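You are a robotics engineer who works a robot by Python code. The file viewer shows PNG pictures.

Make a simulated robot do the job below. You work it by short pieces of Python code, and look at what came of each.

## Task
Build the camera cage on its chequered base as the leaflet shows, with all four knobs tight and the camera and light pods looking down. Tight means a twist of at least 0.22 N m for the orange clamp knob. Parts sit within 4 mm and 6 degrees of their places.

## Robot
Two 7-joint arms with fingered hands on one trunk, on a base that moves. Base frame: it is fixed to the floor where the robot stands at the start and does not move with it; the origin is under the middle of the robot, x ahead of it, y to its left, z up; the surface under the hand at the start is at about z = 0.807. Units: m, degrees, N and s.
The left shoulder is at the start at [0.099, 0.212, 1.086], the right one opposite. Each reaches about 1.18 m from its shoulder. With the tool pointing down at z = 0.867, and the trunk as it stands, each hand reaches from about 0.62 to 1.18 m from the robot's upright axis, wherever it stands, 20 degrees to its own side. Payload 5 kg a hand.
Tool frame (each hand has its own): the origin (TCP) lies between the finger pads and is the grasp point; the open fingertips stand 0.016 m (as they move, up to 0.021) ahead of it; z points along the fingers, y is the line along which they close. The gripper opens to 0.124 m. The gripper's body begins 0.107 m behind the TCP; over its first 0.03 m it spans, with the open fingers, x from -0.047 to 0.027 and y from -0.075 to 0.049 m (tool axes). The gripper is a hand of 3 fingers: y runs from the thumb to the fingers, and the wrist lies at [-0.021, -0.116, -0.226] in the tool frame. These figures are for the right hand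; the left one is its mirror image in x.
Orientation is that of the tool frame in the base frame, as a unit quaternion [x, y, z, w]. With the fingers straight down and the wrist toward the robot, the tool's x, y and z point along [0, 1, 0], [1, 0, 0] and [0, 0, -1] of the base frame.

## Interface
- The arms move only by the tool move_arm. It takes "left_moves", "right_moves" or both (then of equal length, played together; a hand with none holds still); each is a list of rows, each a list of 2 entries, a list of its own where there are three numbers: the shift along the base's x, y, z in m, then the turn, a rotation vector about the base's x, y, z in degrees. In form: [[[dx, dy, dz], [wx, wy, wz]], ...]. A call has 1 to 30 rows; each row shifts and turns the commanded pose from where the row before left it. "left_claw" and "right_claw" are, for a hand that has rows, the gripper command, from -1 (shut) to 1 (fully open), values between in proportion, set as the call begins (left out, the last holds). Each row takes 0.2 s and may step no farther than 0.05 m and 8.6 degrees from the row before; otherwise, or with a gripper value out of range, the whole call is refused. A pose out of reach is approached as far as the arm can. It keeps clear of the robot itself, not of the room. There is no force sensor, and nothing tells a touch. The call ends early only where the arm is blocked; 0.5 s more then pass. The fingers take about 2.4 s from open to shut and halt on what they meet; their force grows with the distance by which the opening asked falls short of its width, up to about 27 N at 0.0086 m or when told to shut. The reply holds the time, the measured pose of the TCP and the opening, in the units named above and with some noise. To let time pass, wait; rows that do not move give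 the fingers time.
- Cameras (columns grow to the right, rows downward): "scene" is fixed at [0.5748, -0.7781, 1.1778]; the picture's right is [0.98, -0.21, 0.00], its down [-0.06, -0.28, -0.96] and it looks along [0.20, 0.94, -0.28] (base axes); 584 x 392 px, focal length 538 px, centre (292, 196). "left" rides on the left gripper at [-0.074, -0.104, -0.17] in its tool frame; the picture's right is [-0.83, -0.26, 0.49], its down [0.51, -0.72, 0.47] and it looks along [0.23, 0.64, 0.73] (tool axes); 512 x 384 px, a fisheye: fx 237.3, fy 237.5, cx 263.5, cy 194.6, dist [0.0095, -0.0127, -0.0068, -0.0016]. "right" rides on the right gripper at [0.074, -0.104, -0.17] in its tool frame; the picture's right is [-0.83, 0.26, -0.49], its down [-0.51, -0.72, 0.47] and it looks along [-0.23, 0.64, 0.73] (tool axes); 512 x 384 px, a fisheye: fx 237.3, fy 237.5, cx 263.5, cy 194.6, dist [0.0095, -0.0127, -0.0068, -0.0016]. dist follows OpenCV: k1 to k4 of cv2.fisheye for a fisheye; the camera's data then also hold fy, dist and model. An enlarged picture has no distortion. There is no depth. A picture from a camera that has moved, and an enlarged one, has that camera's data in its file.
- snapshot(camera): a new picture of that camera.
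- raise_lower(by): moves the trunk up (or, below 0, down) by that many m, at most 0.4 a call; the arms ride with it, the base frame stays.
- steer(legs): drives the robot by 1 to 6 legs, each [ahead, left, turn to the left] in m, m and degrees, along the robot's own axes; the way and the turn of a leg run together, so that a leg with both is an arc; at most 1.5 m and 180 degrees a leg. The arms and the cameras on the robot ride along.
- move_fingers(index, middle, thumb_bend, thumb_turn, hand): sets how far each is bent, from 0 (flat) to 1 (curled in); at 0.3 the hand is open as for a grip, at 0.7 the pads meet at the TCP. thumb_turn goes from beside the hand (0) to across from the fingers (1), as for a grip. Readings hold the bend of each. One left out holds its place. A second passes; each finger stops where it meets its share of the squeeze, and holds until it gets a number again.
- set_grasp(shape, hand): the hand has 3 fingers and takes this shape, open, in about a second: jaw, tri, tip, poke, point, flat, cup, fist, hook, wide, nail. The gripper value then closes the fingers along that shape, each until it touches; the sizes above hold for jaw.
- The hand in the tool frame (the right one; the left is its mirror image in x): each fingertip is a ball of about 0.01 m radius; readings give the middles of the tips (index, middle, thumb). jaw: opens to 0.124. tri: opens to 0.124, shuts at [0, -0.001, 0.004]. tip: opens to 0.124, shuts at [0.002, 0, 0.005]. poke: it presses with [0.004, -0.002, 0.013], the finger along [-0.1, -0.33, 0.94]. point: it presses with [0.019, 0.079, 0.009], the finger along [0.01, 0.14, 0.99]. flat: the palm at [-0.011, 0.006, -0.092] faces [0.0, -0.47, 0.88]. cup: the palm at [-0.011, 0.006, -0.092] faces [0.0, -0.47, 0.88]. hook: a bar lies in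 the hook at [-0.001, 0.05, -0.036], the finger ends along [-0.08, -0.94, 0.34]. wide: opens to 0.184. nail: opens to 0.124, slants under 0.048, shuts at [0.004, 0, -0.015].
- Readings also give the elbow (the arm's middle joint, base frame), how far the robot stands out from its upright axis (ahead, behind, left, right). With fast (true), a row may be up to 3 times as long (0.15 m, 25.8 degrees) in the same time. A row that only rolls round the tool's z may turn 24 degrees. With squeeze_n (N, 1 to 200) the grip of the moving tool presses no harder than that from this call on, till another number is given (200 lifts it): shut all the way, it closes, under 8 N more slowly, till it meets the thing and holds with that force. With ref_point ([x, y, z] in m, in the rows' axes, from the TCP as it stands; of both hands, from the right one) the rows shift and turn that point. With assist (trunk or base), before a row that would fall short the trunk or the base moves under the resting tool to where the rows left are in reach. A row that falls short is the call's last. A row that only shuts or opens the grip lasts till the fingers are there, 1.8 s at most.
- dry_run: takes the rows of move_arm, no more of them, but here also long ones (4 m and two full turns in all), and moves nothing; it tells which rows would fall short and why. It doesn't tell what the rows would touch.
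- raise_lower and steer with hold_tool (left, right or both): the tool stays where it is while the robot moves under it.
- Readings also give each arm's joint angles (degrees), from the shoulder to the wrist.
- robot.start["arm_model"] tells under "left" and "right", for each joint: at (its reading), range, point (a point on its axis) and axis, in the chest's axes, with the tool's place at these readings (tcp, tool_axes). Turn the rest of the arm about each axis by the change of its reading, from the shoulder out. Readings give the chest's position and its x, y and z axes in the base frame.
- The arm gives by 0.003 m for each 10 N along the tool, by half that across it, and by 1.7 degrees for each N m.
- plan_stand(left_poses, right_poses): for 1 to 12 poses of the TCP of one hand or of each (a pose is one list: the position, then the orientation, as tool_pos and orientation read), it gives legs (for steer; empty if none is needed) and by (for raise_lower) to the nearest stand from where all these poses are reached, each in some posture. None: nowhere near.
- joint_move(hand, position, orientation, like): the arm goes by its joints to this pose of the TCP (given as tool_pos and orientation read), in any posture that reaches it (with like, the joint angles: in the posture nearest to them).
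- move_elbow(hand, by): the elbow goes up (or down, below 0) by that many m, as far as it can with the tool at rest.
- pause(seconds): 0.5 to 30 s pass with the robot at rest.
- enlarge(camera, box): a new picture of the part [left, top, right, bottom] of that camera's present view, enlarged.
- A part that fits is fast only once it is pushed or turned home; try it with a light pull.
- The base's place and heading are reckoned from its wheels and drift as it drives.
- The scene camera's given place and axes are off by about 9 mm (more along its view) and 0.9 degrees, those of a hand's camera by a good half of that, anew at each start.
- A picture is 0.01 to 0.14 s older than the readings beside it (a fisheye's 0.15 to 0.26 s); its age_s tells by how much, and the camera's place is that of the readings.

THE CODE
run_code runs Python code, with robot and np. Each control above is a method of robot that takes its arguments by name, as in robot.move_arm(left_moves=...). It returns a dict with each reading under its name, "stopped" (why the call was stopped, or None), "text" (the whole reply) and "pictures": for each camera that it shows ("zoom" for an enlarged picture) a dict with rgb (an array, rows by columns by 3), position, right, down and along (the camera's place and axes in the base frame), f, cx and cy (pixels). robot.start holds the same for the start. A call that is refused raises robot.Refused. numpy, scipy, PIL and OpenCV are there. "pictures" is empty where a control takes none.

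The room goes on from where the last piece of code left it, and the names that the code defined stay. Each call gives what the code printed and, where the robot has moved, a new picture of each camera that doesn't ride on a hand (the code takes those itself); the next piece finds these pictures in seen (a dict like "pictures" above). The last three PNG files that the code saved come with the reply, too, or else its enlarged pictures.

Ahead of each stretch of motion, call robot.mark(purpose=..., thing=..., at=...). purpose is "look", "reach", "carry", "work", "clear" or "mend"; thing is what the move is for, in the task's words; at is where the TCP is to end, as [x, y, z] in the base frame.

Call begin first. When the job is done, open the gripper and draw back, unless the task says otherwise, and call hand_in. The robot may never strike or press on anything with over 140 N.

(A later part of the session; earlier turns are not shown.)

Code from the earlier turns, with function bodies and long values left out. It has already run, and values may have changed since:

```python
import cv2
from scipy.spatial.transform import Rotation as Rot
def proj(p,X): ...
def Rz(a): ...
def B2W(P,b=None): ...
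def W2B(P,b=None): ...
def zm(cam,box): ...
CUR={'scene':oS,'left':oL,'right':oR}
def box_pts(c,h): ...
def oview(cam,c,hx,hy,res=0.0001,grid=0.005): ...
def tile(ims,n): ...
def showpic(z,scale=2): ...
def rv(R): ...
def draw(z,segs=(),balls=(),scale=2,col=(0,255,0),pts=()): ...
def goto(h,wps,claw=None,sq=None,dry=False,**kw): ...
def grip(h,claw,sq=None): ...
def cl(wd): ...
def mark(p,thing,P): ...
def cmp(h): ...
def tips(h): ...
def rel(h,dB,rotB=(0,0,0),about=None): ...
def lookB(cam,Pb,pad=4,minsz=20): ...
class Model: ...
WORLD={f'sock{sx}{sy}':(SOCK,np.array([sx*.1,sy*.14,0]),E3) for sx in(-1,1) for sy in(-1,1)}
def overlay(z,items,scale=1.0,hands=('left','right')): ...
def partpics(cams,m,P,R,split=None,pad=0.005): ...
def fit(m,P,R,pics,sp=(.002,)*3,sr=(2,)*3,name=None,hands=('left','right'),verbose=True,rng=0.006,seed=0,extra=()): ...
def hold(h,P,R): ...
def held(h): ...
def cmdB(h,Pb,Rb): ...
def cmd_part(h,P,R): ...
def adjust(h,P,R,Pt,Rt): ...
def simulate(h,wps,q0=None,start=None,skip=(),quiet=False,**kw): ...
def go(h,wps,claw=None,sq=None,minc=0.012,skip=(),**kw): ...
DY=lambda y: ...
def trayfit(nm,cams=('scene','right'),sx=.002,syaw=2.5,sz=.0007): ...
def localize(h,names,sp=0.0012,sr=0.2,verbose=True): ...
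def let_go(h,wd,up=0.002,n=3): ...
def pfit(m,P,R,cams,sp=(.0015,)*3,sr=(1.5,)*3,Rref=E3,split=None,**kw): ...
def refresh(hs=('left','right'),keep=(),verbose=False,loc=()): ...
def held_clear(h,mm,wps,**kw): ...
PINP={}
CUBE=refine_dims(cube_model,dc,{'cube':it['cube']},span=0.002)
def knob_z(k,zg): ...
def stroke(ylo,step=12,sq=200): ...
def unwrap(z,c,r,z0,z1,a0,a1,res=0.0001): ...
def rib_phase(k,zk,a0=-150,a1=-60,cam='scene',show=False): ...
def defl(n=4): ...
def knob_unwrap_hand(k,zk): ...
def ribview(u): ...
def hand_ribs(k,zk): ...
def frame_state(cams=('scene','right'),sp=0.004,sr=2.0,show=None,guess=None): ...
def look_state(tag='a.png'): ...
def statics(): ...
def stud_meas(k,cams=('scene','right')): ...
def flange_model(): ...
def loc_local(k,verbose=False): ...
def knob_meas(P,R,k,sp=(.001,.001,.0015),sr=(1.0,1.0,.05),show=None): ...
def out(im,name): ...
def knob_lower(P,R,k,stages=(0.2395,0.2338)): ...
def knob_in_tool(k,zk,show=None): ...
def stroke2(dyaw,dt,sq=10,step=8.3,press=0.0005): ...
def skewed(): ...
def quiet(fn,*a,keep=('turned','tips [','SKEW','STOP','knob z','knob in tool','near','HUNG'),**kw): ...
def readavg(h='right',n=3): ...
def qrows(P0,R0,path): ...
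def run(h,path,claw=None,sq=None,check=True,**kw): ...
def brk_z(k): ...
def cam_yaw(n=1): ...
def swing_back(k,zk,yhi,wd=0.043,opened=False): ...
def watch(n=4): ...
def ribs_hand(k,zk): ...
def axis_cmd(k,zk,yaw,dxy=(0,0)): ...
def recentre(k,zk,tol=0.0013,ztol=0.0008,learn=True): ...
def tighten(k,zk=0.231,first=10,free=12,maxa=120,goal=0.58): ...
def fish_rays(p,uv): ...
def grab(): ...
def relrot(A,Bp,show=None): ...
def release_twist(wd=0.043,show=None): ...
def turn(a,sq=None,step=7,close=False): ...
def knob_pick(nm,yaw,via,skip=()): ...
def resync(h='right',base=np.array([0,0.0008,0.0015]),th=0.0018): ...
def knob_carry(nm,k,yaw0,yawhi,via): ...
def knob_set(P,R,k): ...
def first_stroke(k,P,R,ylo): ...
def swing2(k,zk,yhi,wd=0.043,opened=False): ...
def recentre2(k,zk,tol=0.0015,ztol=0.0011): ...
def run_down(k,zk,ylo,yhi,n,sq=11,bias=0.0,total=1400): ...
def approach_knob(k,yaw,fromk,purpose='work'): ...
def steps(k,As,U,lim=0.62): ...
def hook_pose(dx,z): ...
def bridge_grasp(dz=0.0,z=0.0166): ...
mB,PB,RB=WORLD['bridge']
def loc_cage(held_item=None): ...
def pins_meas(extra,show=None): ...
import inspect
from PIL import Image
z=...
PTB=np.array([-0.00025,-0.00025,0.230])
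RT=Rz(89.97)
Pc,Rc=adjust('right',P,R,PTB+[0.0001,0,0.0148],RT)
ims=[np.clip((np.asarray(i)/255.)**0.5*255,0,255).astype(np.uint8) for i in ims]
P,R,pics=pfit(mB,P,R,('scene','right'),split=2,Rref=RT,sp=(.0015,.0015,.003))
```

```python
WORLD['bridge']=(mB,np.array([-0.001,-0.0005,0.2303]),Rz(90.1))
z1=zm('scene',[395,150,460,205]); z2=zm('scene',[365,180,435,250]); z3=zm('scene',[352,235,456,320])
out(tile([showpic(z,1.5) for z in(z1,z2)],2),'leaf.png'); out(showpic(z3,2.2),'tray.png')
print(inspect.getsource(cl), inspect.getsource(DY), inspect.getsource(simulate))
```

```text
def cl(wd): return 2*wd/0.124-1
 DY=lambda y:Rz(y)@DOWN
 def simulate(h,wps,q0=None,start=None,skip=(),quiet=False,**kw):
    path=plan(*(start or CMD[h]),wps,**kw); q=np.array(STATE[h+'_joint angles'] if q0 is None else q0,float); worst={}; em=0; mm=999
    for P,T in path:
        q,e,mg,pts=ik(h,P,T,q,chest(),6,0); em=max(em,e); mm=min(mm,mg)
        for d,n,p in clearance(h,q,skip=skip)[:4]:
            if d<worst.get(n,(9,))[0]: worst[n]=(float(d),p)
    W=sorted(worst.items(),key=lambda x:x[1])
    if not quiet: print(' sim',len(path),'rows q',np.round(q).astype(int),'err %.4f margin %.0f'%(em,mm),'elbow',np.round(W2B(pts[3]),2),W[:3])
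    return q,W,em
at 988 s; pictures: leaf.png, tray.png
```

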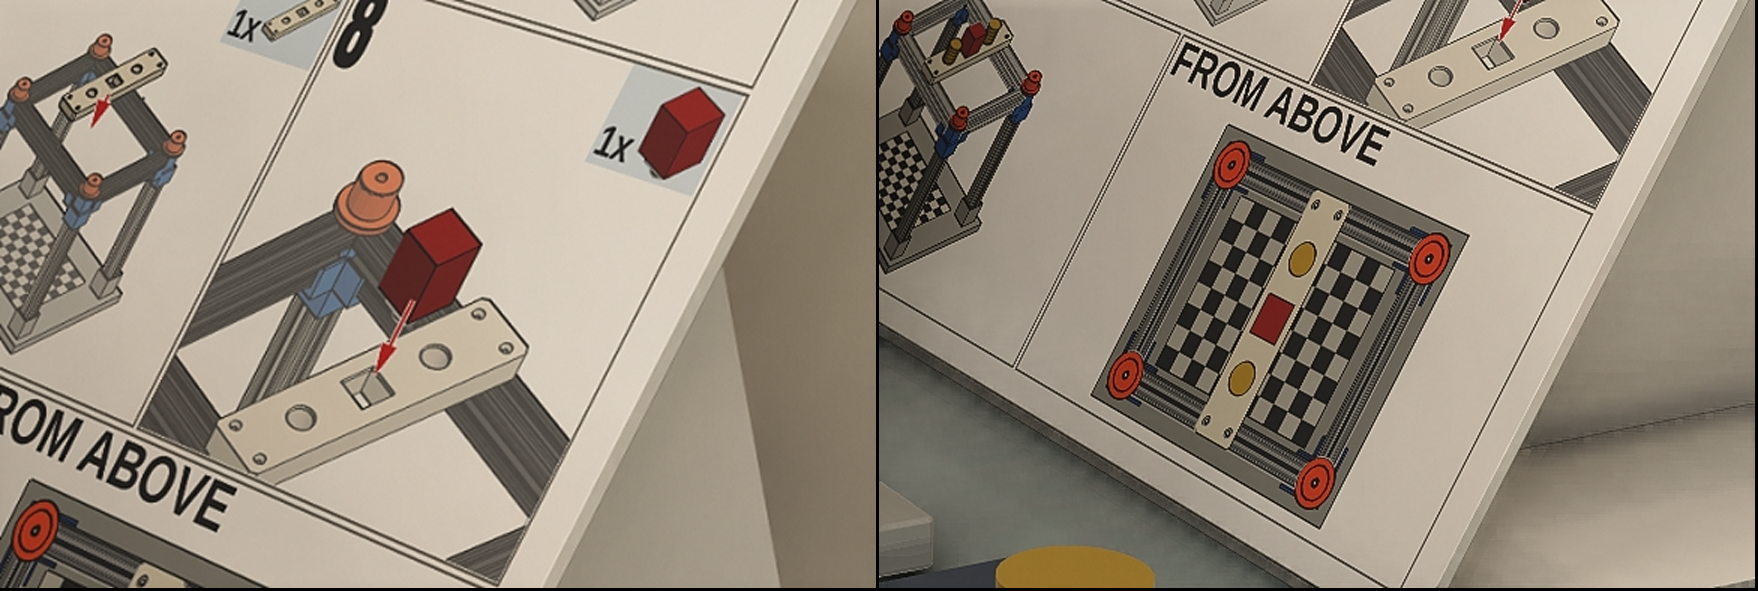

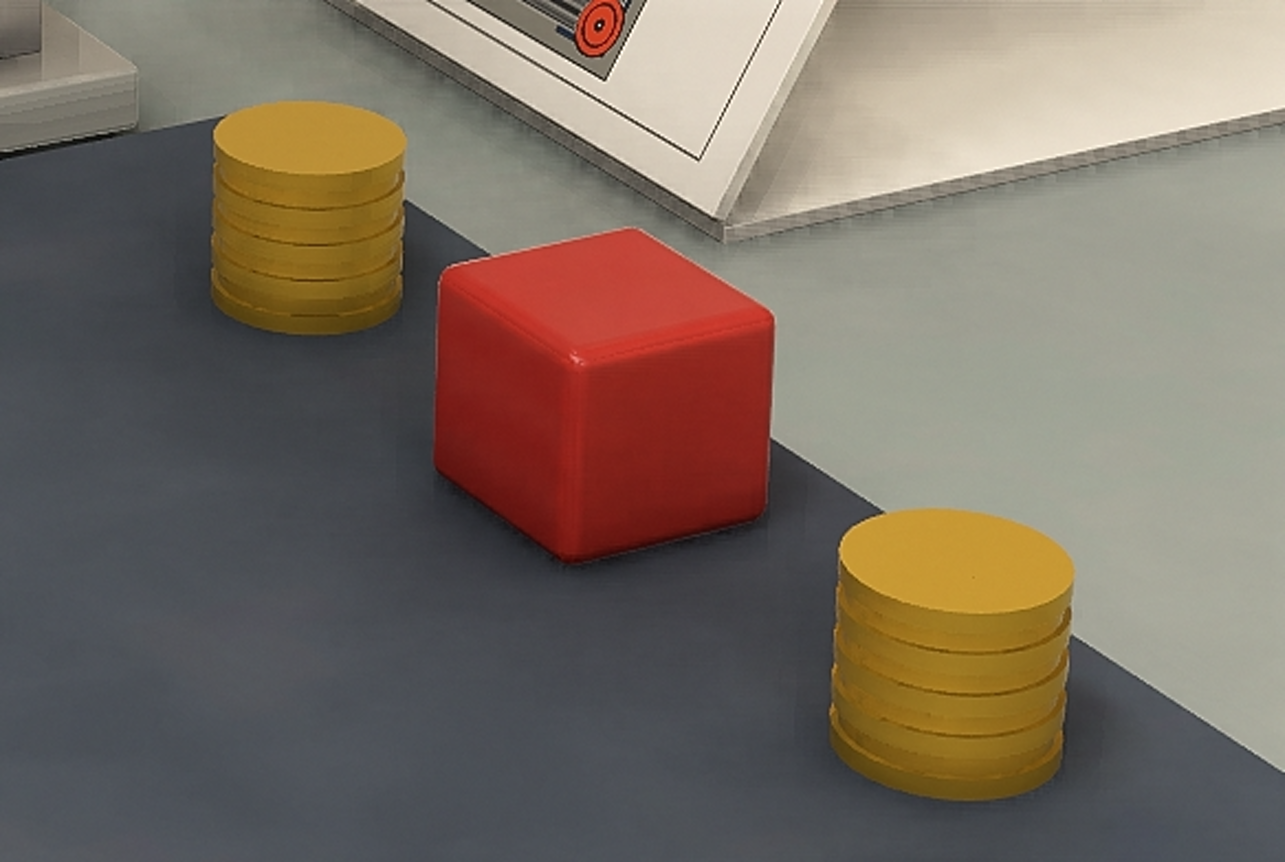

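```python
Pc,Rc=rel('right',[0,0,0.047])
mark('clear','bridge',Pc)
let_go('right',0.054)
goto('right',[rel('right',[0,0,0.041])],v=0.016)
refresh(['right'],loc=('none',)); print('corners',len(CUR['right']['idx'])); cmp('right')
_,P,R=WORLD['bridge']
P,R,pics=pfit(mB,P,R,('scene','right'),split=2,Rref=RT,name='bridge')
WORLD['bridge']=(mB,P,R)
ims=[oview('right',np.array([x,0,0.2432]),0.018,0.018,res=0.00006) for x in(-0.055,0,0.055)]
out(tile(ims,3),'o.png')
out(tile([overlay(z,[(mB,P,R)],0.85) for z in pics],4),'br.png')
```

```text
right t 989.3 tcpB [  1.5  -1.8 247.6] read-cmd [ 1.5 -1.   1.5] [-0.01  0.33 -0.1 ] w 0.0501 elbowB [-0.27 -0.46  0.48] q [109  12 -90  76 112 -60 -41]
right t 990.6 tcpB [  0.4  -1.8 287.8] read-cmd [ 0.4 -1.   0.7] [-0.01  0.33 -0.1 ] w 0.0534 elbowB [-0.26 -0.46  0.5 ] q [112  12 -89  76 113 -62 -40]
corners 44
right true tcpB [ -1.   -0.6 287.9] true-cmd [-1.   0.2  0.8] [ 0.02  0.13 -0.09]
fit bridge P [ -0.8  -1.4 230.6] dP [ 0.2 -0.9  0.3] dR [ 0.43 -0.01 -0.05] sd [0.07 0.06 0.04] [0.1  0.03 0.05] n [212, 247, 141, 227] inl 0.79 score 0.346
  rot err [ 0.43 -0.01  0.08]
at 991 s; pictures: scene, o.png, br.png
```

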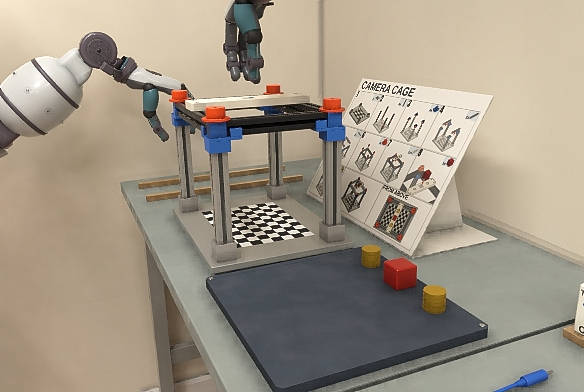

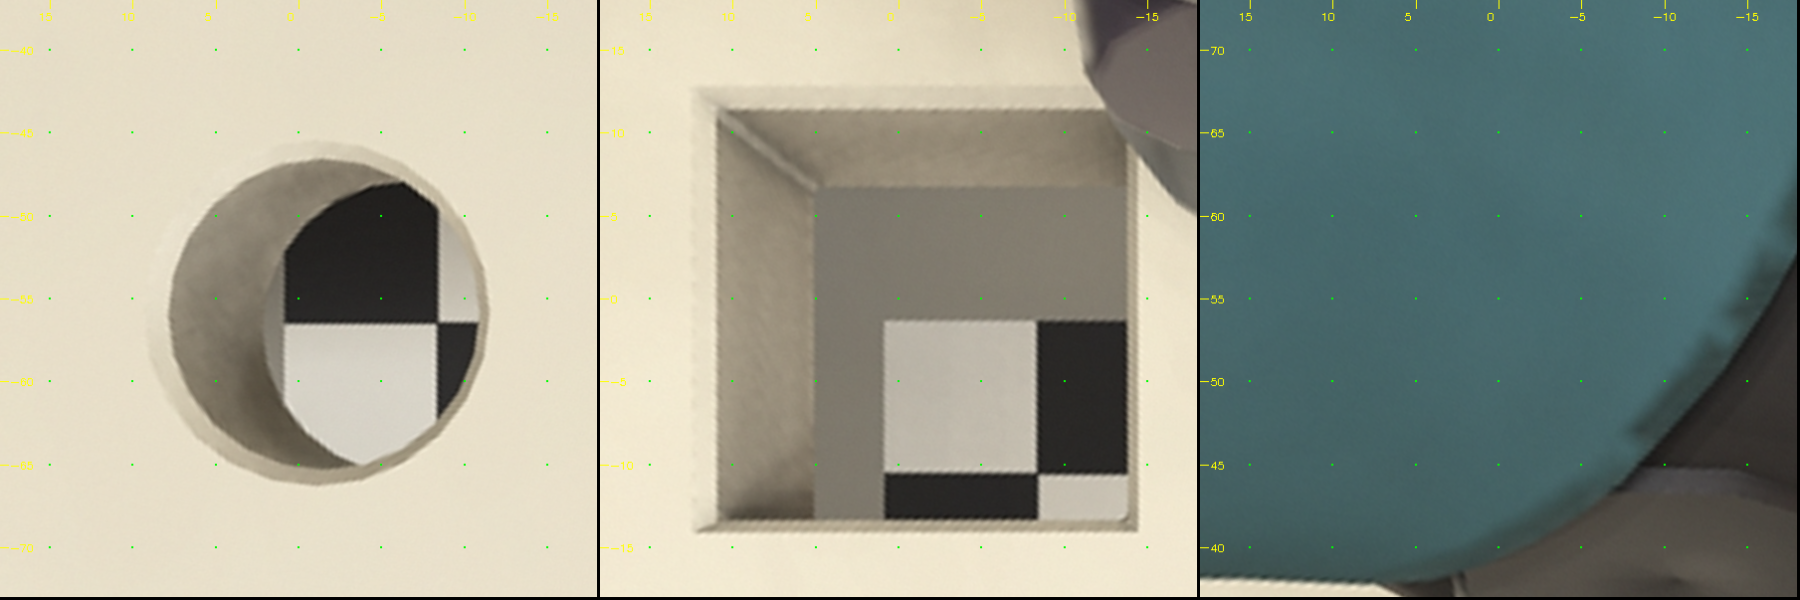

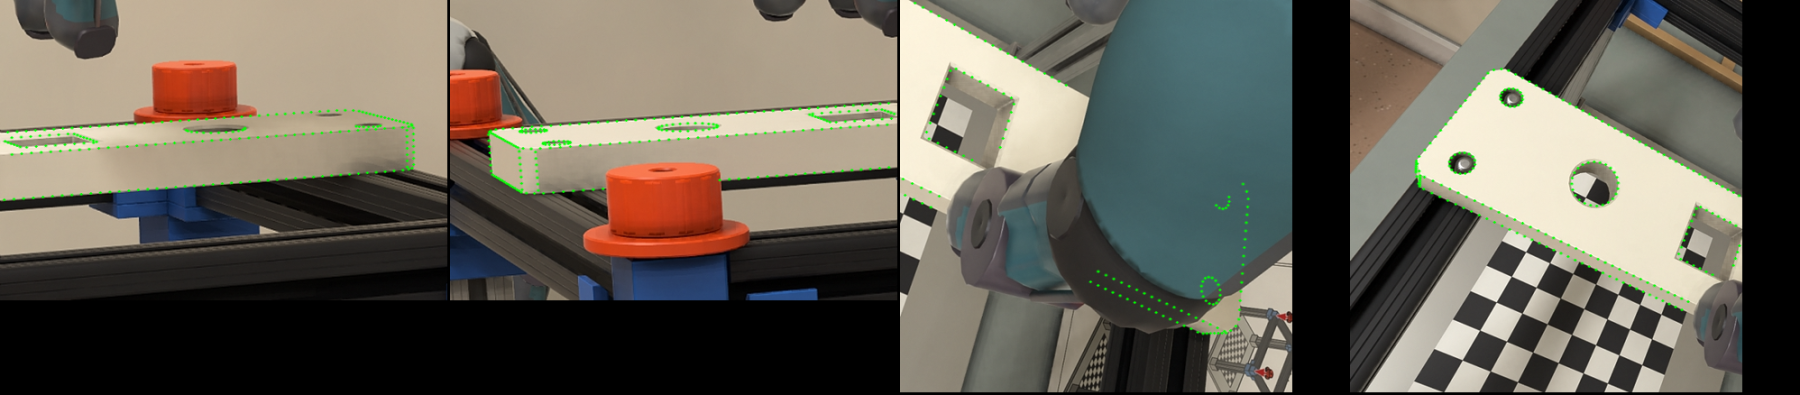

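```python
WORLD['bridge']=(mB,np.array([-0.0008,-0.0011,0.2303]),Rz(90.08))
_,Pq,Rq=WORLD['cube']; yq=np.degrees(rv(Rq))[2]; print(Pq*1000,yq)
def wp(p,y): return cmdB('right',np.array(p,float),DY(y))
wps=[wp([0.03,-0.20,0.30],90.5),wp([Pq[0]-0.01,Pq[1]+0.02,0.19],90+yq),wp([Pq[0],Pq[1],0.11],90+yq),wp([Pq[0],Pq[1],0.060],90+yq)]
simulate('right',wps,skip=('cube',)); goto('right',wps,dry=True)
```

```text
[ 109.486  -343.6884   -0.5143] 1.350425297515086
 sim 16 rows q [ 95  18 -86  37 119 -76 -90] err 0.0000 margin 35 elbow [-0.3  -0.5   0.38] [('knobFR', (0.09, 'hand')), ('brkFR', (0.097, 'hand')), ('pod0', (0.106, 'hand'))]
16 rows; every row is in reach
 model: q [ 95.  18. -86.  37. 119. -76. -90.] max err 0.0000 min margin 35 elbow Ymax -0.47 end [-0.3  -0.5   0.38]
at 991 s; pictures: scene
```

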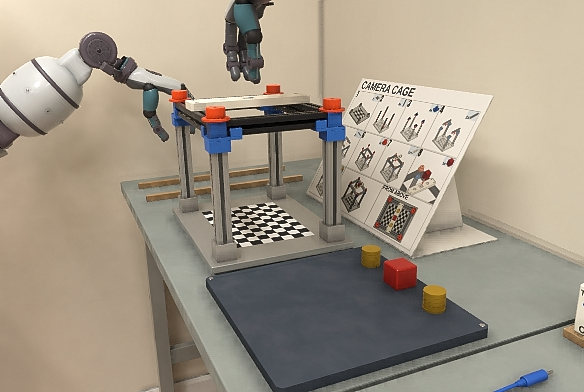

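```python
mark('reach','camera cube',B2W(Pq+[0,0,0.024]))
go('right',wps,claw=cl(0.046),skip=('cube',))
refresh(['right'],loc=('none',)); print('corners',len(CUR['right']['idx'])); cmp('right')
localize('right',statics()+['pod0','pod1','cube'],sp=0.0015,sr=0.22); cmp('right')
ims=trayfit('cube')+trayfit('pod0')+trayfit('pod1')
out(tile(ims,3),'t.png')
print(np.round(np.array(tips('right'))*1000,1))
Image.fromarray(CUR['right']['pic']['rgb']).resize((1024,768)).save('r.png')
```

```text
sim 16 rows q [ 95  18 -86  37 119 -76 -90] err 0.0000 margin 35 elbow [-0.3  -0.5   0.38] [('knobFR', (0.09, 'hand')), ('brkFR', (0.097, 'hand')), ('pod0', (0.106, 'hand'))]
right t 994.8 tcpB [ 110.2 -345.1   59.5] read-cmd [-0.4 -1.2  0.3] [ 0.04 -0.14  0.06] w 0.0464 elbowB [-0.3  -0.5   0.38] q [ 96  18 -86  38 119 -76 -90]
corners 69
right true tcpB [ 109.7 -344.2   60.4] true-cmd [-0.9 -0.2  1.2] [-0.04 -0.18  0.11]
fit cam right P [  37.5 -448.9  231.7] dP [-0.8 -0.   0.6] dR [-0.09 -0.12 -0.06] sd [0.06 0.08 0.12] [0.02 0.02 0.01] n [123, 123, 130, 202, 554, 209, 176, 222, 297, 235, 135, 191, 174, 382, 36, 76, 69] inl 0.73 score 0.285
right true tcpB [ 110.  -343.8   59.8] true-cmd [-0.5  0.2  0.5] [ 0.05 -0.06  0.17]
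fit cube P [ 109.3 -344.1   -0.3] dP [-0.1 -0.4  0.2] dR [ 0.   -0.01  0.01] sd [0.1  0.14 0.14] [0.1  0.1  0.41] n [80, 69] inl 0.87 score 0.336
  yaw 1.36
fit pod0 P [ 107.7 -264.2   -0.2] dP [-0.1 -0.3  0.1] dR [-0.    0.01 -0.34] sd [0.15 0.32 0.21] [0.1  0.1  2.39] n [81, 36] inl 0.80 score 0.304
  yaw -0.41
fit pod1 P [ 111.1 -423.8   -0.4] dP [-0.1 -0.2  0.1] dR [-0.02  0.   -1.05] sd [0.09 0.09 0.13] [0.1  0.1  1.78] n [93, 90] inl 0.87 score 0.358
  yaw -1.11
[[ 860.   -69.4  869.6]
 [ 882.2  -64.   869.4]
 [ 884.7 -131.4  871.6]]
at 995 s; pictures: scene, t.png, r.png
```

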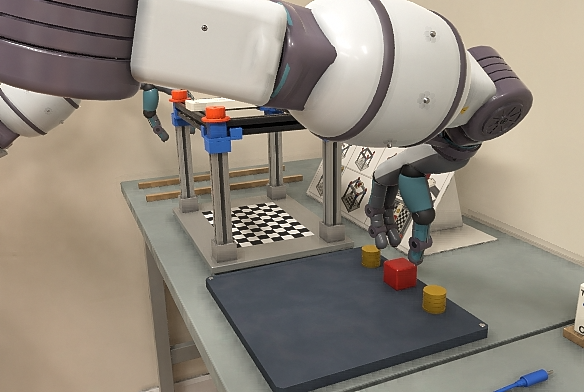

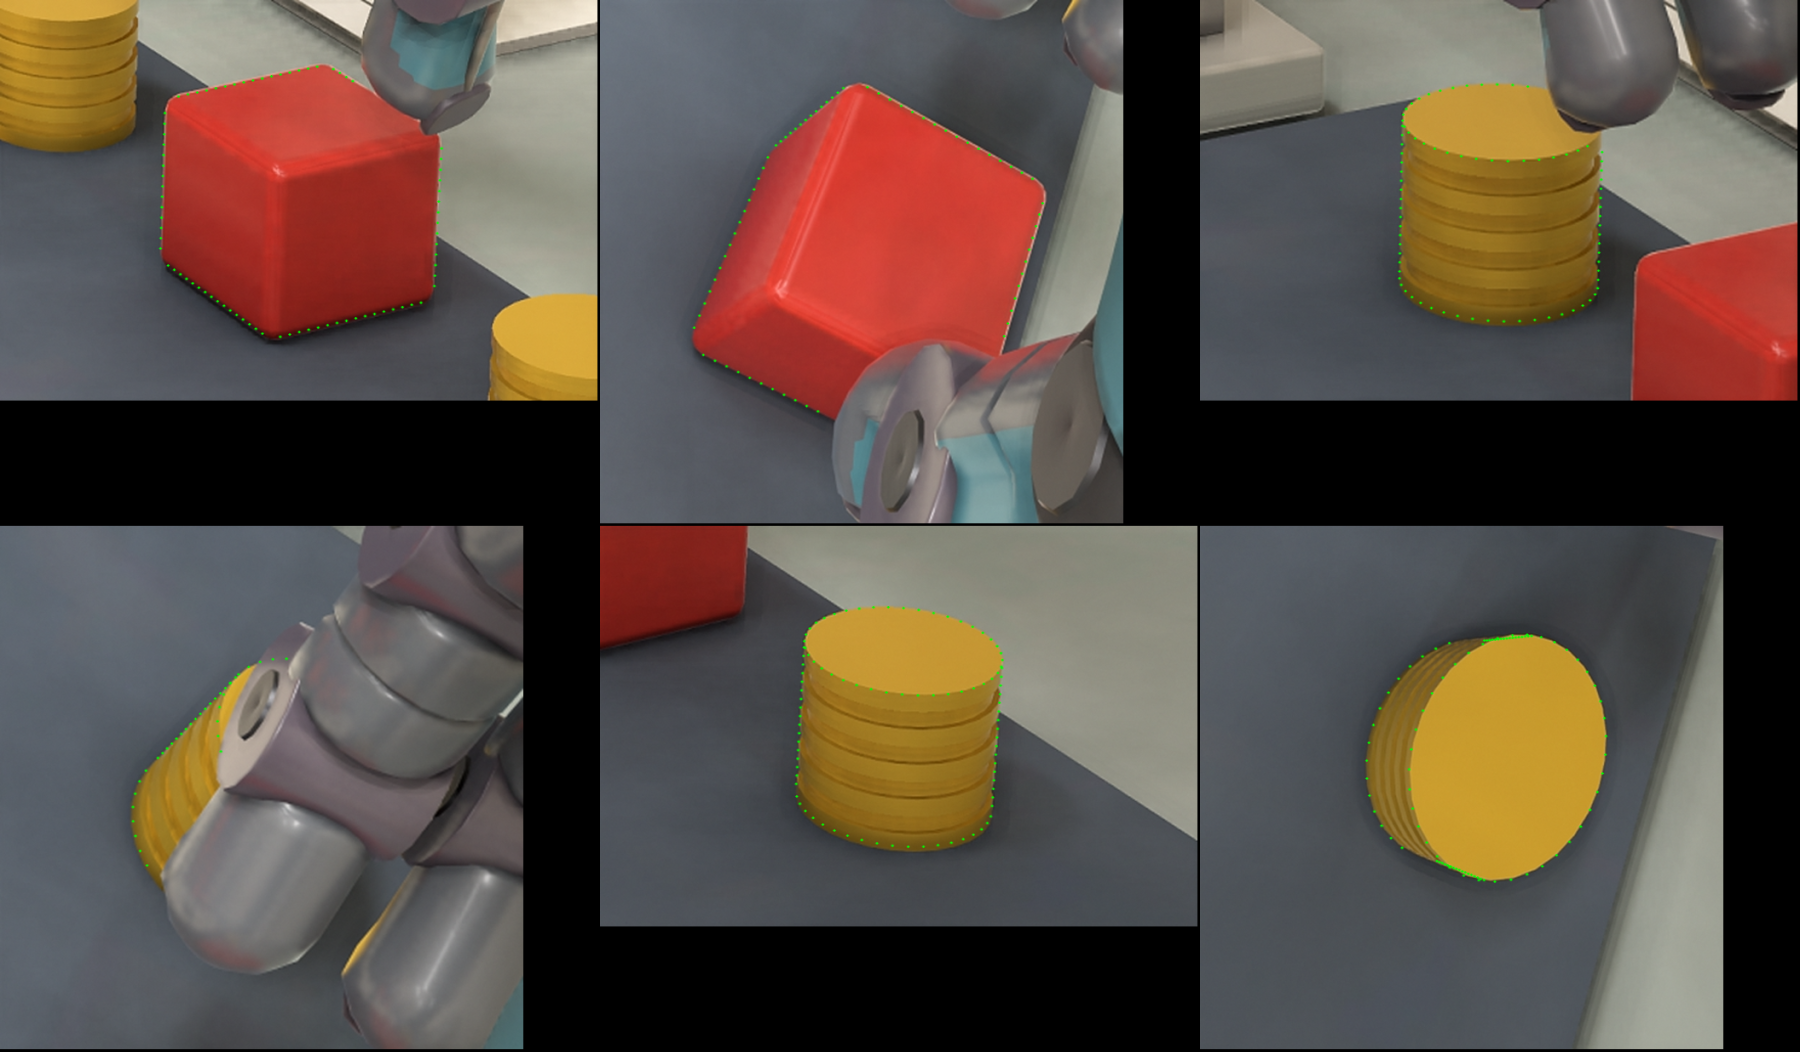

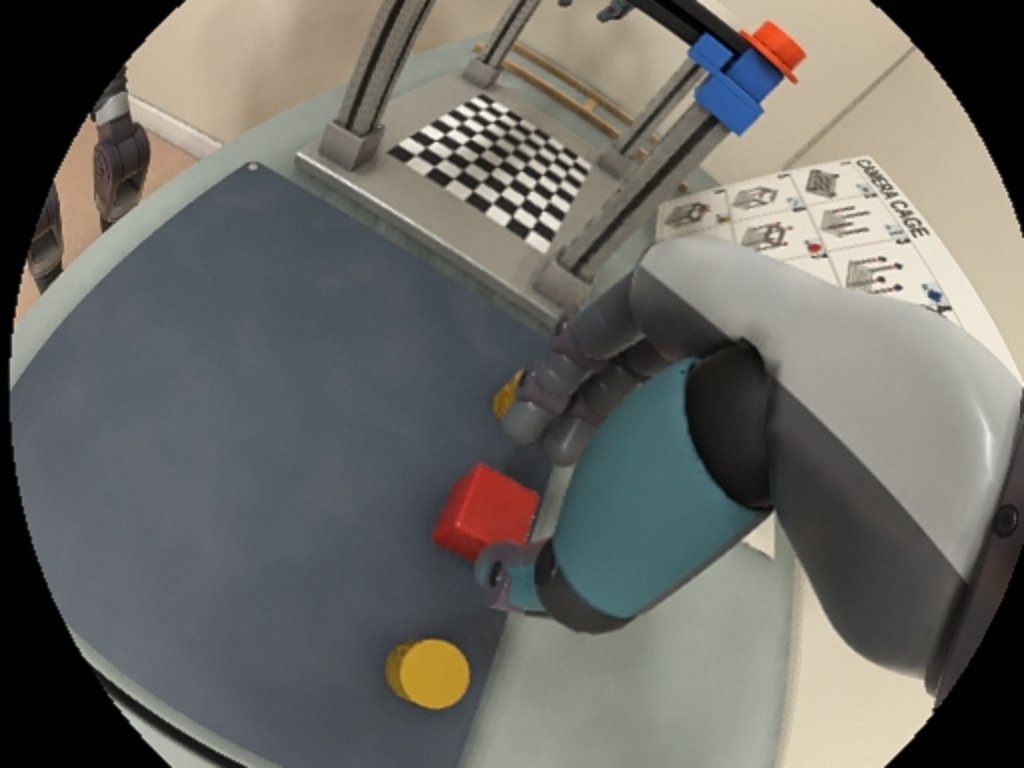

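```python
print(np.round(np.array([W2B(t) for t in tips('right')])*1000,1))
_,Pq,Rq=WORLD['cube']; yq=np.degrees(rv(Rq))[2]
goto('right',[wp([Pq[0],Pq[1],0.0235],90+yq)],v=0.012)
refresh(['right'],loc=('none',)); cmp('right'); print(np.round(np.array([W2B(t) for t in tips('right')])*1000,1))
grip('right',-1,11)
refresh(['right'],loc=('none',)); localize('right',statics()+['pod0','pod1'],sp=0.0015,sr=0.22,verbose=False); cmp('right'); print(np.round(np.array([W2B(t) for t in tips('right')])*1000,1))
P,R,pics=pfit(CUBE,Pq,Rq,('scene','right'),Rref=Rq,name='cube')
out(tile([overlay(z,[(CUBE,P,R)],1.3) for z in partpics(('scene','right'),CUBE,P,R,pad=0.015)],2),'t.png')
```

```text
[[  97.9 -312.6   54.8]
 [ 120.7 -311.1   54.6]
 [ 111.6 -378.    56.9]]
right t 996.7 tcpB [ 110.  -343.7   23.6] read-cmd [0.1 0.6 0.7] [ 0.13 -0.25  0.26] w 0.0464 elbowB [-0.3  -0.48  0.36] q [ 93  15 -84  33 118 -75 -93]
right true tcpB [ 109.6 -344.    23.6] true-cmd [-0.3  0.3  0.7] [-0.03 -0.27  0.32]
[[  97.5 -312.8   18.6]
 [ 120.4 -311.3   18.4]
 [ 111.1 -378.1   20.8]]
right t 998.3 tcpB [ 110.1 -344.    23.8] read-cmd [0.2 0.3 0.9] [ 0.02 -0.24  0.26] w 0.032 elbowB [-0.3  -0.49  0.36] q [ 93  16 -85  33 118 -75 -93]
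right true tcpB [ 109.7 -343.9   23.6] true-cmd [-0.2  0.3  0.7] [-0.05 -0.11  0.36]
[[  97.5 -319.3   18.1]
 [ 122.7 -319.2   18. ]
 [ 110.4 -371.1   20.8]]
fit cube P [ 109.5 -344.4   -0.5] dP [ 0.2 -0.3 -0.2] dR [ 0.86  0.17 -0.27] sd [0.15 0.29 0.18] [0.61 0.52 0.55] n [57, 38] inl 0.81 score 0.469
  rot err [ 0.86  0.17 -0.27]
at 999 s; pictures: scene, t.png
```

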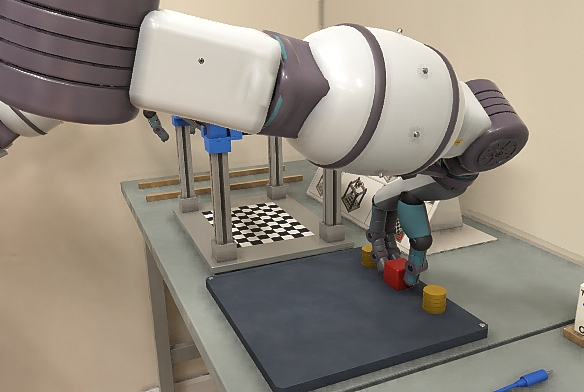

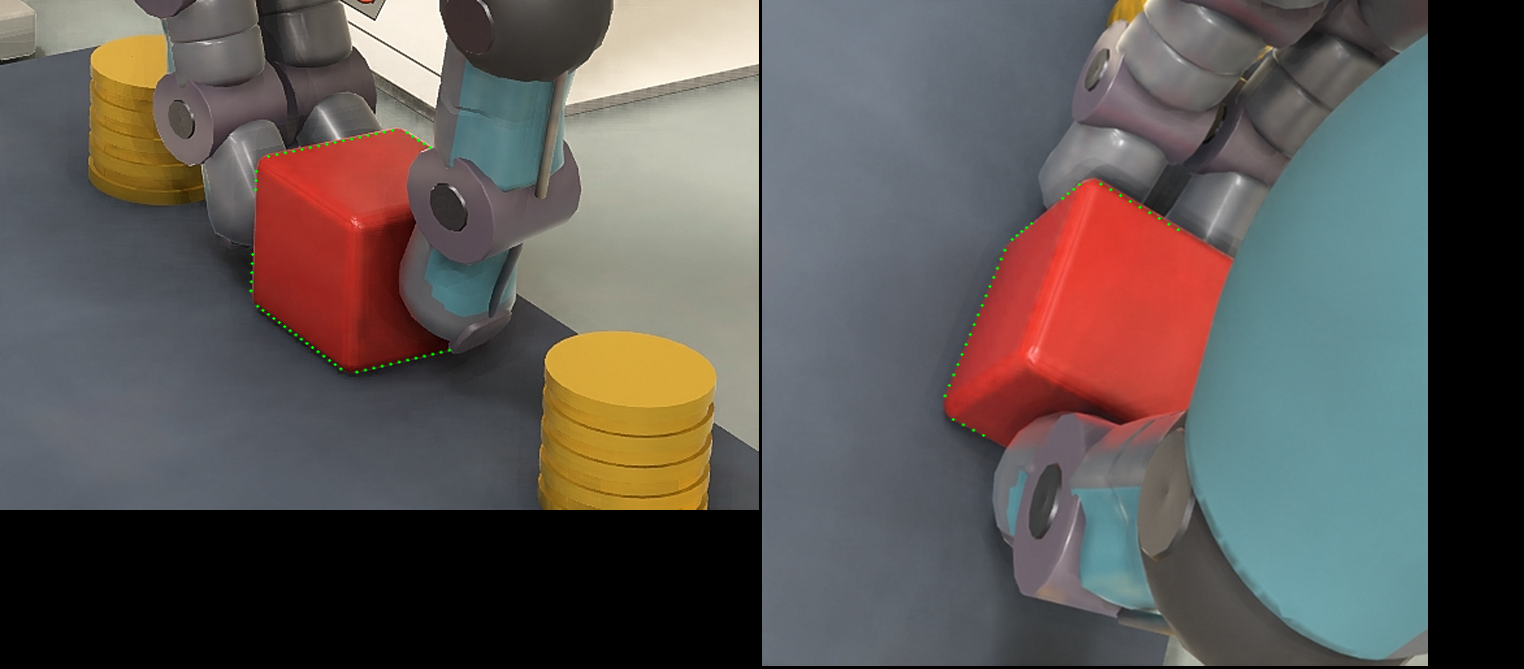

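```python
hold('right',P,R); WORLD.pop('cube')
mark('carry','camera cube',B2W(np.array([-0.0008,-0.0011,0.2433+0.024])))
goto('right',[rel('right',[0,0,0.055])],v=0.010)
refresh(['right'],loc=('none',)); localize('right',statics()+['pod0','pod1'],sp=0.0015,sr=0.22,verbose=False); cmp('right')
P,R=held('right')
P,R,pics=pfit(CUBE,P,R,('scene','right'),Rref=Rq,sp=(.002,.002,.002),sr=(3,3,3))
ims=[overlay(z,[(CUBE,P,R)],1.3) for z in partpics(('scene','right'),CUBE,P,R,pad=0.025)]
ims.append(showpic(lookB('scene',box_pts(np.r_[Pq[:2],0.01],[0.03,0.03,0.02])),1.3))
out(tile(ims,3),'t.png')
```

```text
right t 1000.5 tcpB [ 111.6 -342.8   79.7] read-cmd [1.7 1.4 1.8] [ 0.17  0.21 -0.08] w 0.032 elbowB [-0.3  -0.51  0.38] q [ 97  19 -85  40 119 -76 -88]
right true tcpB [ 110.1 -343.2   78.1] true-cmd [0.2 1.1 0.2] [ 0.13  0.24 -0.11]
fit None P [ 109.5 -343.7   54.6] dP [-0.2 -0.1  0.6] dR [-0.05 -0.22  0.05] sd [0.15 0.3  0.17] [0.61 0.52 0.61] n [61, 38] inl 0.82 score 0.472
  rot err [ 0.99  0.29 -0.7 ]
at 1001 s; pictures: scene, t.png
```

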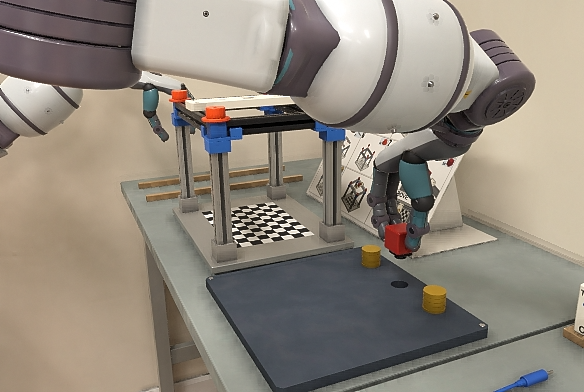

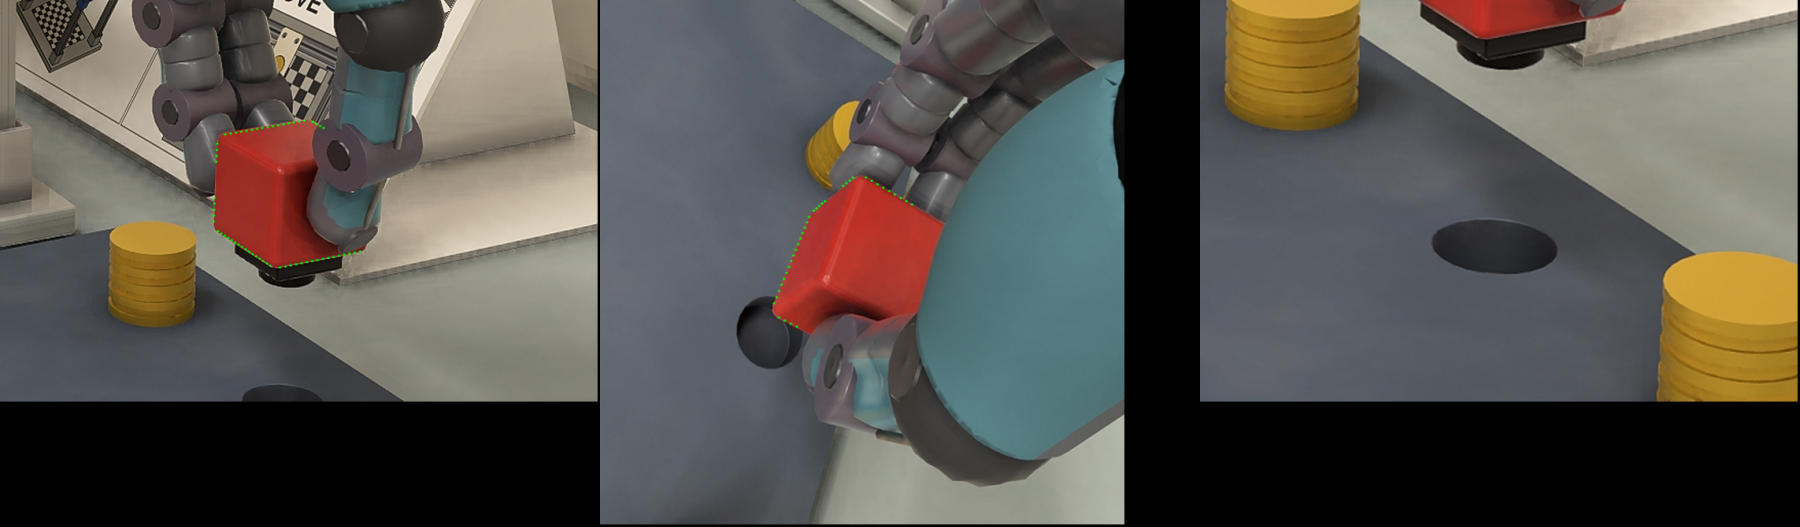

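```python
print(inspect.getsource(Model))
z=lookB('scene',box_pts(P+[0,0,-0.008],[0.018,0.018,0.014]),2,12)
def draw(z,segs,scale=2.5,gam=0.6):
    im=showpic(z,scale); im=np.clip((im/255.)**gam*255,0,255).astype(np.uint8).copy()
    for X in segs:
        for u in (proj(z,X)+.5)*scale-.5: cv2.circle(im,(int(u[0]*16),int(u[1]*16)),18,(0,255,0),-1,cv2.LINE_AA,4)
    return im
def boss(b,h1,r,h2):
    t=np.linspace(-1,1,15)[:,None]; a=np.linspace(0,2*np.pi,40)[:,None]; o=np.ones_like(t)
    S=[np.c_[-b*o,b*t,-h1*o],np.c_[b*t,-b*o,-h1*o],np.c_[-b*o,b*o,-h1*(t+1)/2],np.c_[b*o,-b*o,-h1*(t+1)/2],np.c_[r*np.cos(a),r*np.sin(a),-h2+0*a]]
    return [s@R.T+P for s in S]
out(draw(z,boss(0.012,0.011,0.009,0.021)),'t.png')
```

```text
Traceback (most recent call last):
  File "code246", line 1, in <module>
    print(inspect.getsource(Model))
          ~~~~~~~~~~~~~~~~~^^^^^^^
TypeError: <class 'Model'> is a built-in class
at 1001 s; pictures: none, as the robot has not moved
```

```python
z=lookB('scene',box_pts(P+[0,0,-0.008],[0.018,0.018,0.014]),2,12)
def draw(z,segs,scale=2.5,gam=0.6):
    im=showpic(z,scale); im=np.clip((im/255.)**gam*255,0,255).astype(np.uint8).copy()
    for X in segs:
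        for u in (proj(z,X)+.5)*scale-.5: cv2.circle(im,(int(u[0]*16),int(u[1]*16)),18,(0,255,0),-1,cv2.LINE_AA,4)
    return im
def boss(b,h1,r,h2):
    t=np.linspace(-1,1,15)[:,None]; a=np.linspace(0,2*np.pi,40)[:,None]; o=np.ones_like(t)
    S=[np.c_[-b*o,b*t,-h1*o],np.c_[b*t,-b*o,-h1*o],np.c_[-b*o,b*o,-h1*(t+1)/2],np.c_[b*o,-b*o,-h1*(t+1)/2],np.c_[r*np.cos(a),r*np.sin(a),-h2+0*a]]
    return [s@R.T+P for s in S]
out(draw(z,boss(0.012,0.011,0.009,0.021)),'t.png')
```

```text
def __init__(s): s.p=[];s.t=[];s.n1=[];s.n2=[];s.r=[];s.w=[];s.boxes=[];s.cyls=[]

at 1001 s; pictures: t.png
```

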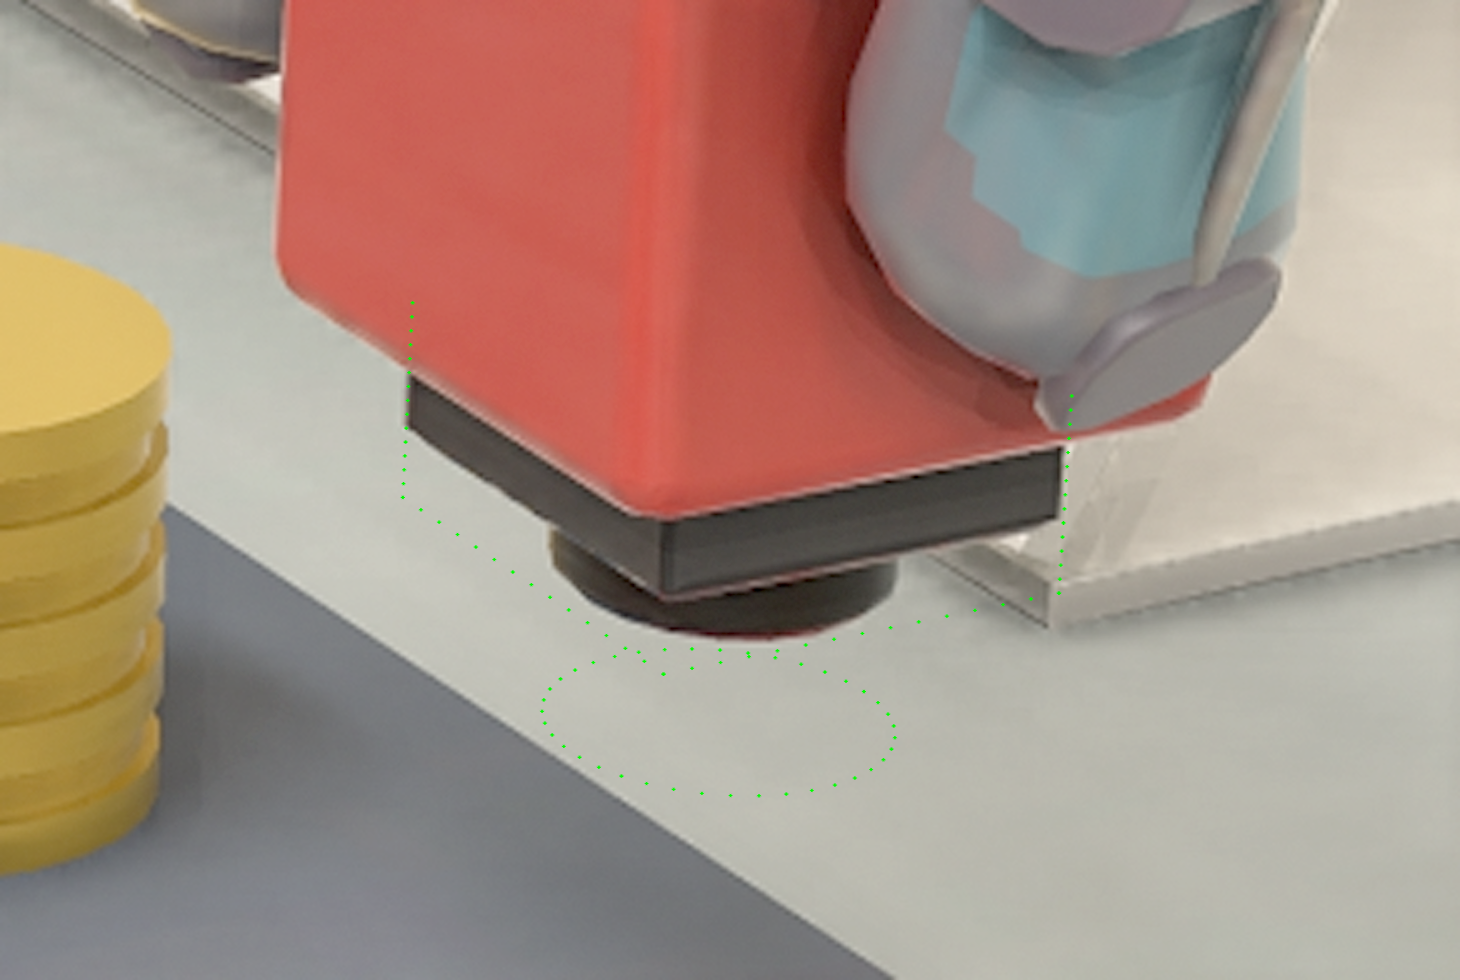

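```python
import copy
def extend(m0):
    m=Model()
    for k in('p','t','n1','n2','r','w'): setattr(m,k,list(getattr(m0,k)))
    m.boxes=list(m0.boxes); m.cyls=list(m0.cyls); return m
m=extend(CUBE); m.box((0,0,-0.0035),(0.0119,0.0119,0.0035),step=0.0012,skip=((2,1),)); m.cyl((0,0),0.0089,-0.012,-0.007,step=0.001); m.circle((0,0,-0.012),0.0089,-1,n=40); CUBE2=m.done()
P,R,pics=pfit(CUBE2,P,R,('scene','right'),Rref=Rq,sp=(.001,.001,.001),sr=(1.5,1.5,1.5),rng=0.002)
out(tile([overlay(z,[(CUBE2,P,R)],1.5) for z in pics],2),'t.png')
hold('right',P,R)
PTC=np.array([-0.0008,-0.0011,0.2433]); RTC=Rz(0.08)
wps=[cmd_part('right',np.array([0.095,-0.32,0.20]),R),cmd_part('right',np.array([0.03,-0.235,0.295]),RTC),cmd_part('right',np.array([0.0,-0.03,0.295]),RTC),cmd_part('right',PTC+[0,0,0.020],RTC)]
simulate('right',wps); print(held_clear('right',CUBE2,wps)); goto('right',wps,dry=True)
```

```text
fit None P [ 109.3 -343.8   54.8] dP [-0.2 -0.1  0.1] dR [ 0.88 -0.28 -0.08] sd [0.14 0.22 0.13] [0.45 0.39 0.5 ] n [135, 41] inl 0.87 score 0.344
  rot err [ 1.87  0.01 -0.78]
 sim 17 rows q [112  11 -89  75 113 -64 -41] err 0.0000 margin 34 elbow [-0.26 -0.45  0.5 ] [('bridge', (0.107, 'hand')), ('knobFR', (0.118, 'hand')), ('brkFR', (0.124, 'hand'))]
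 held clear (np.float64(0.0081), 'bridge', array([-0.  ,  0.  ,  0.29]))
0.0081
17 rows; every row is in reach
 model: q [112.  11. -89.  75. 113. -64. -41.] max err 0.0000 min margin 34 elbow Ymax -0.45 end [-0.26 -0.45  0.5 ]
at 1001 s; pictures: scene, t.png
```

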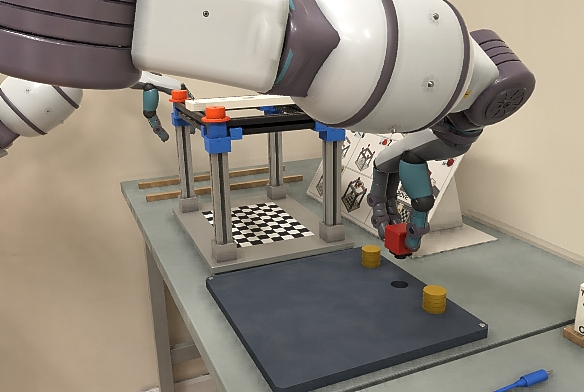

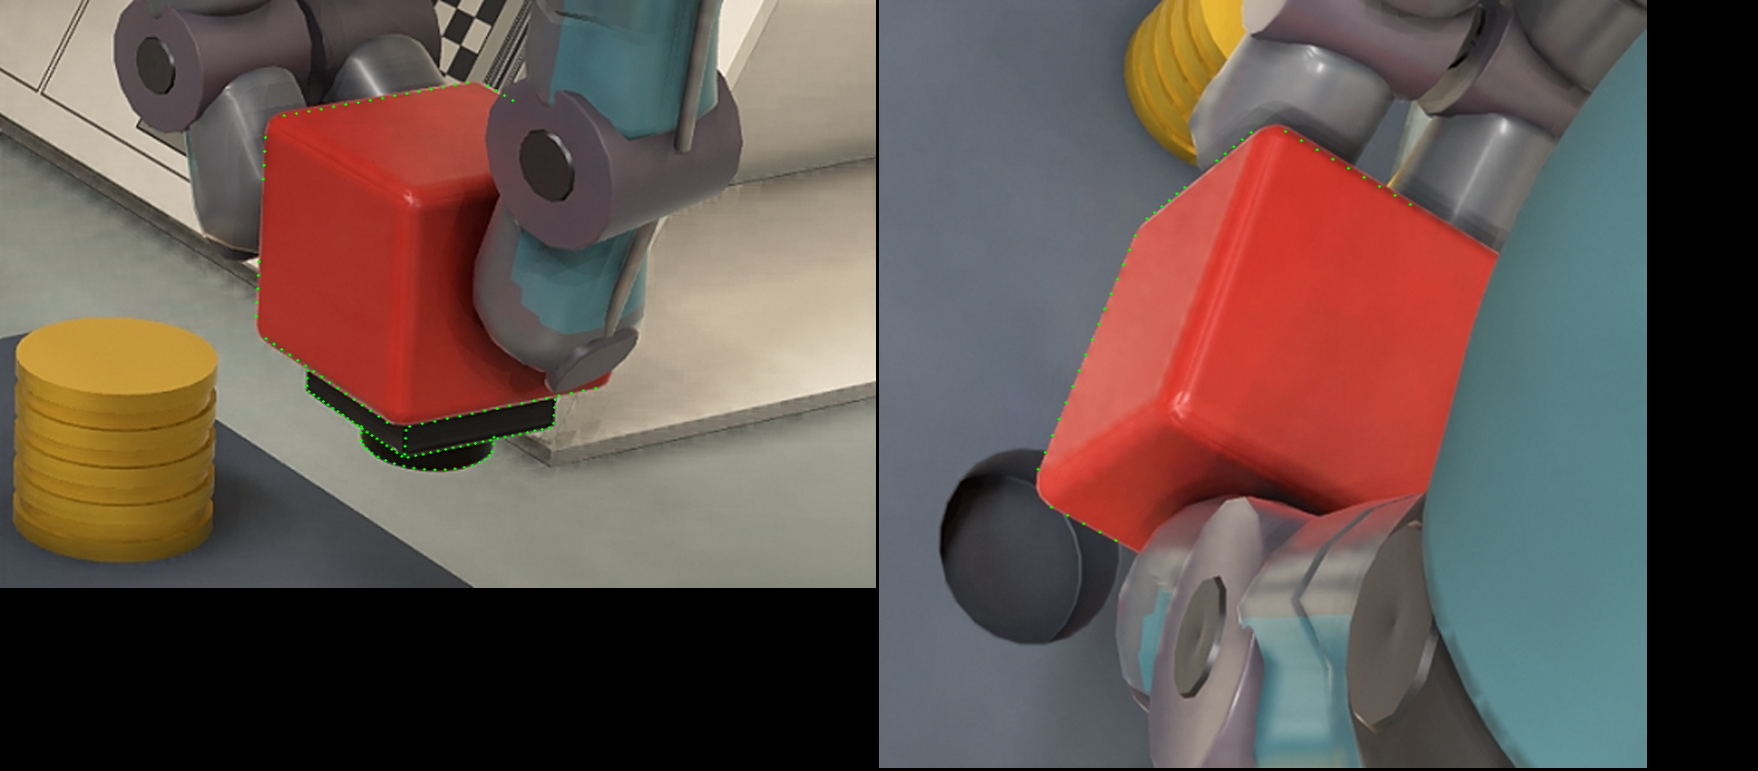

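```python
R=Rot.from_rotvec(np.radians([-0.6,0.1,0])).as_matrix()@R; hold('right',P,R)
wps=[cmd_part('right',np.array([0.095,-0.32,0.20]),R),cmd_part('right',np.array([0.03,-0.235,0.295]),RTC),cmd_part('right',np.array([0.0,-0.03,0.295]),RTC),cmd_part('right',PTC+[0,0,0.020],RTC)]
go('right',wps)
def meas_on_bridge(m,Rref,sr=(1.5,1.5,1.5),show='t.png'):
    refresh(['right'],loc=('none',)); print('corners',len(CUR['right']['idx'])); cmp('right')
    P,R=held('right'); WORLD['_h']=(m,P,R)
    _,Pb,Rb=WORLD['bridge']; Pb2,Rb2=fit(mB,Pb,Rb,partpics(('scene','right'),mB,Pb,Rb,2),sp=(.001,.001,.0003),sr=(.1,.1,.3),name='bridge',rng=0.003); WORLD.pop('_h')
    P,R,pics=pfit(m,P,R,('scene','right'),Rref=Rref,sr=sr,rng=0.004)
    out(tile([overlay(z,[(m,P,R),(mB,Pb2,Rb2)],1.5) for z in partpics(('scene','right'),m,P,R,pad=0.012)],2),show)
    return P,R,Pb2,Rb2
P,R,Pb,Rb=meas_on_bridge(CUBE2,RTC)
```

```text
sim 17 rows q [111  11 -89  75 113 -63 -41] err 0.0000 margin 34 elbow [-0.26 -0.45  0.5 ] [('bridge', (0.107, 'hand')), ('knobFR', (0.118, 'hand')), ('brkFR', (0.124, 'hand'))]
right t 1004.9 tcpB [ -0.3   0.5 286.8] read-cmd [-0.1  1.6  0.4] [0.   0.06 0.19] w 0.032 elbowB [-0.26 -0.45  0.5 ] q [111  11 -89  75 114 -63 -42]
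corners 43
right true tcpB [ -1.    1.9 287. ] true-cmd [-0.7  3.   0.6] [-0.01 -0.11  0.23]
fit bridge P [ -0.7  -0.5 230.5] dP [0.1 0.6 0.2] dR [ 0.15 -0.01 -0.01] sd [0.08 0.06 0.05] [0.07 0.03 0.04] n [159, 188, 120, 210] inl 0.82 score 0.344
fit None P [ -0.6   1.  262.3] dP [ 1.   0.3 -1.4] dR [-0.    0.51  0.21] sd [0.1  0.23 0.09] [0.42 0.35 0.45] n [141, 35] inl 0.86 score 0.314
  rot err [-0.11  0.18  0.56]
at 1005 s; pictures: scene, t.png
```

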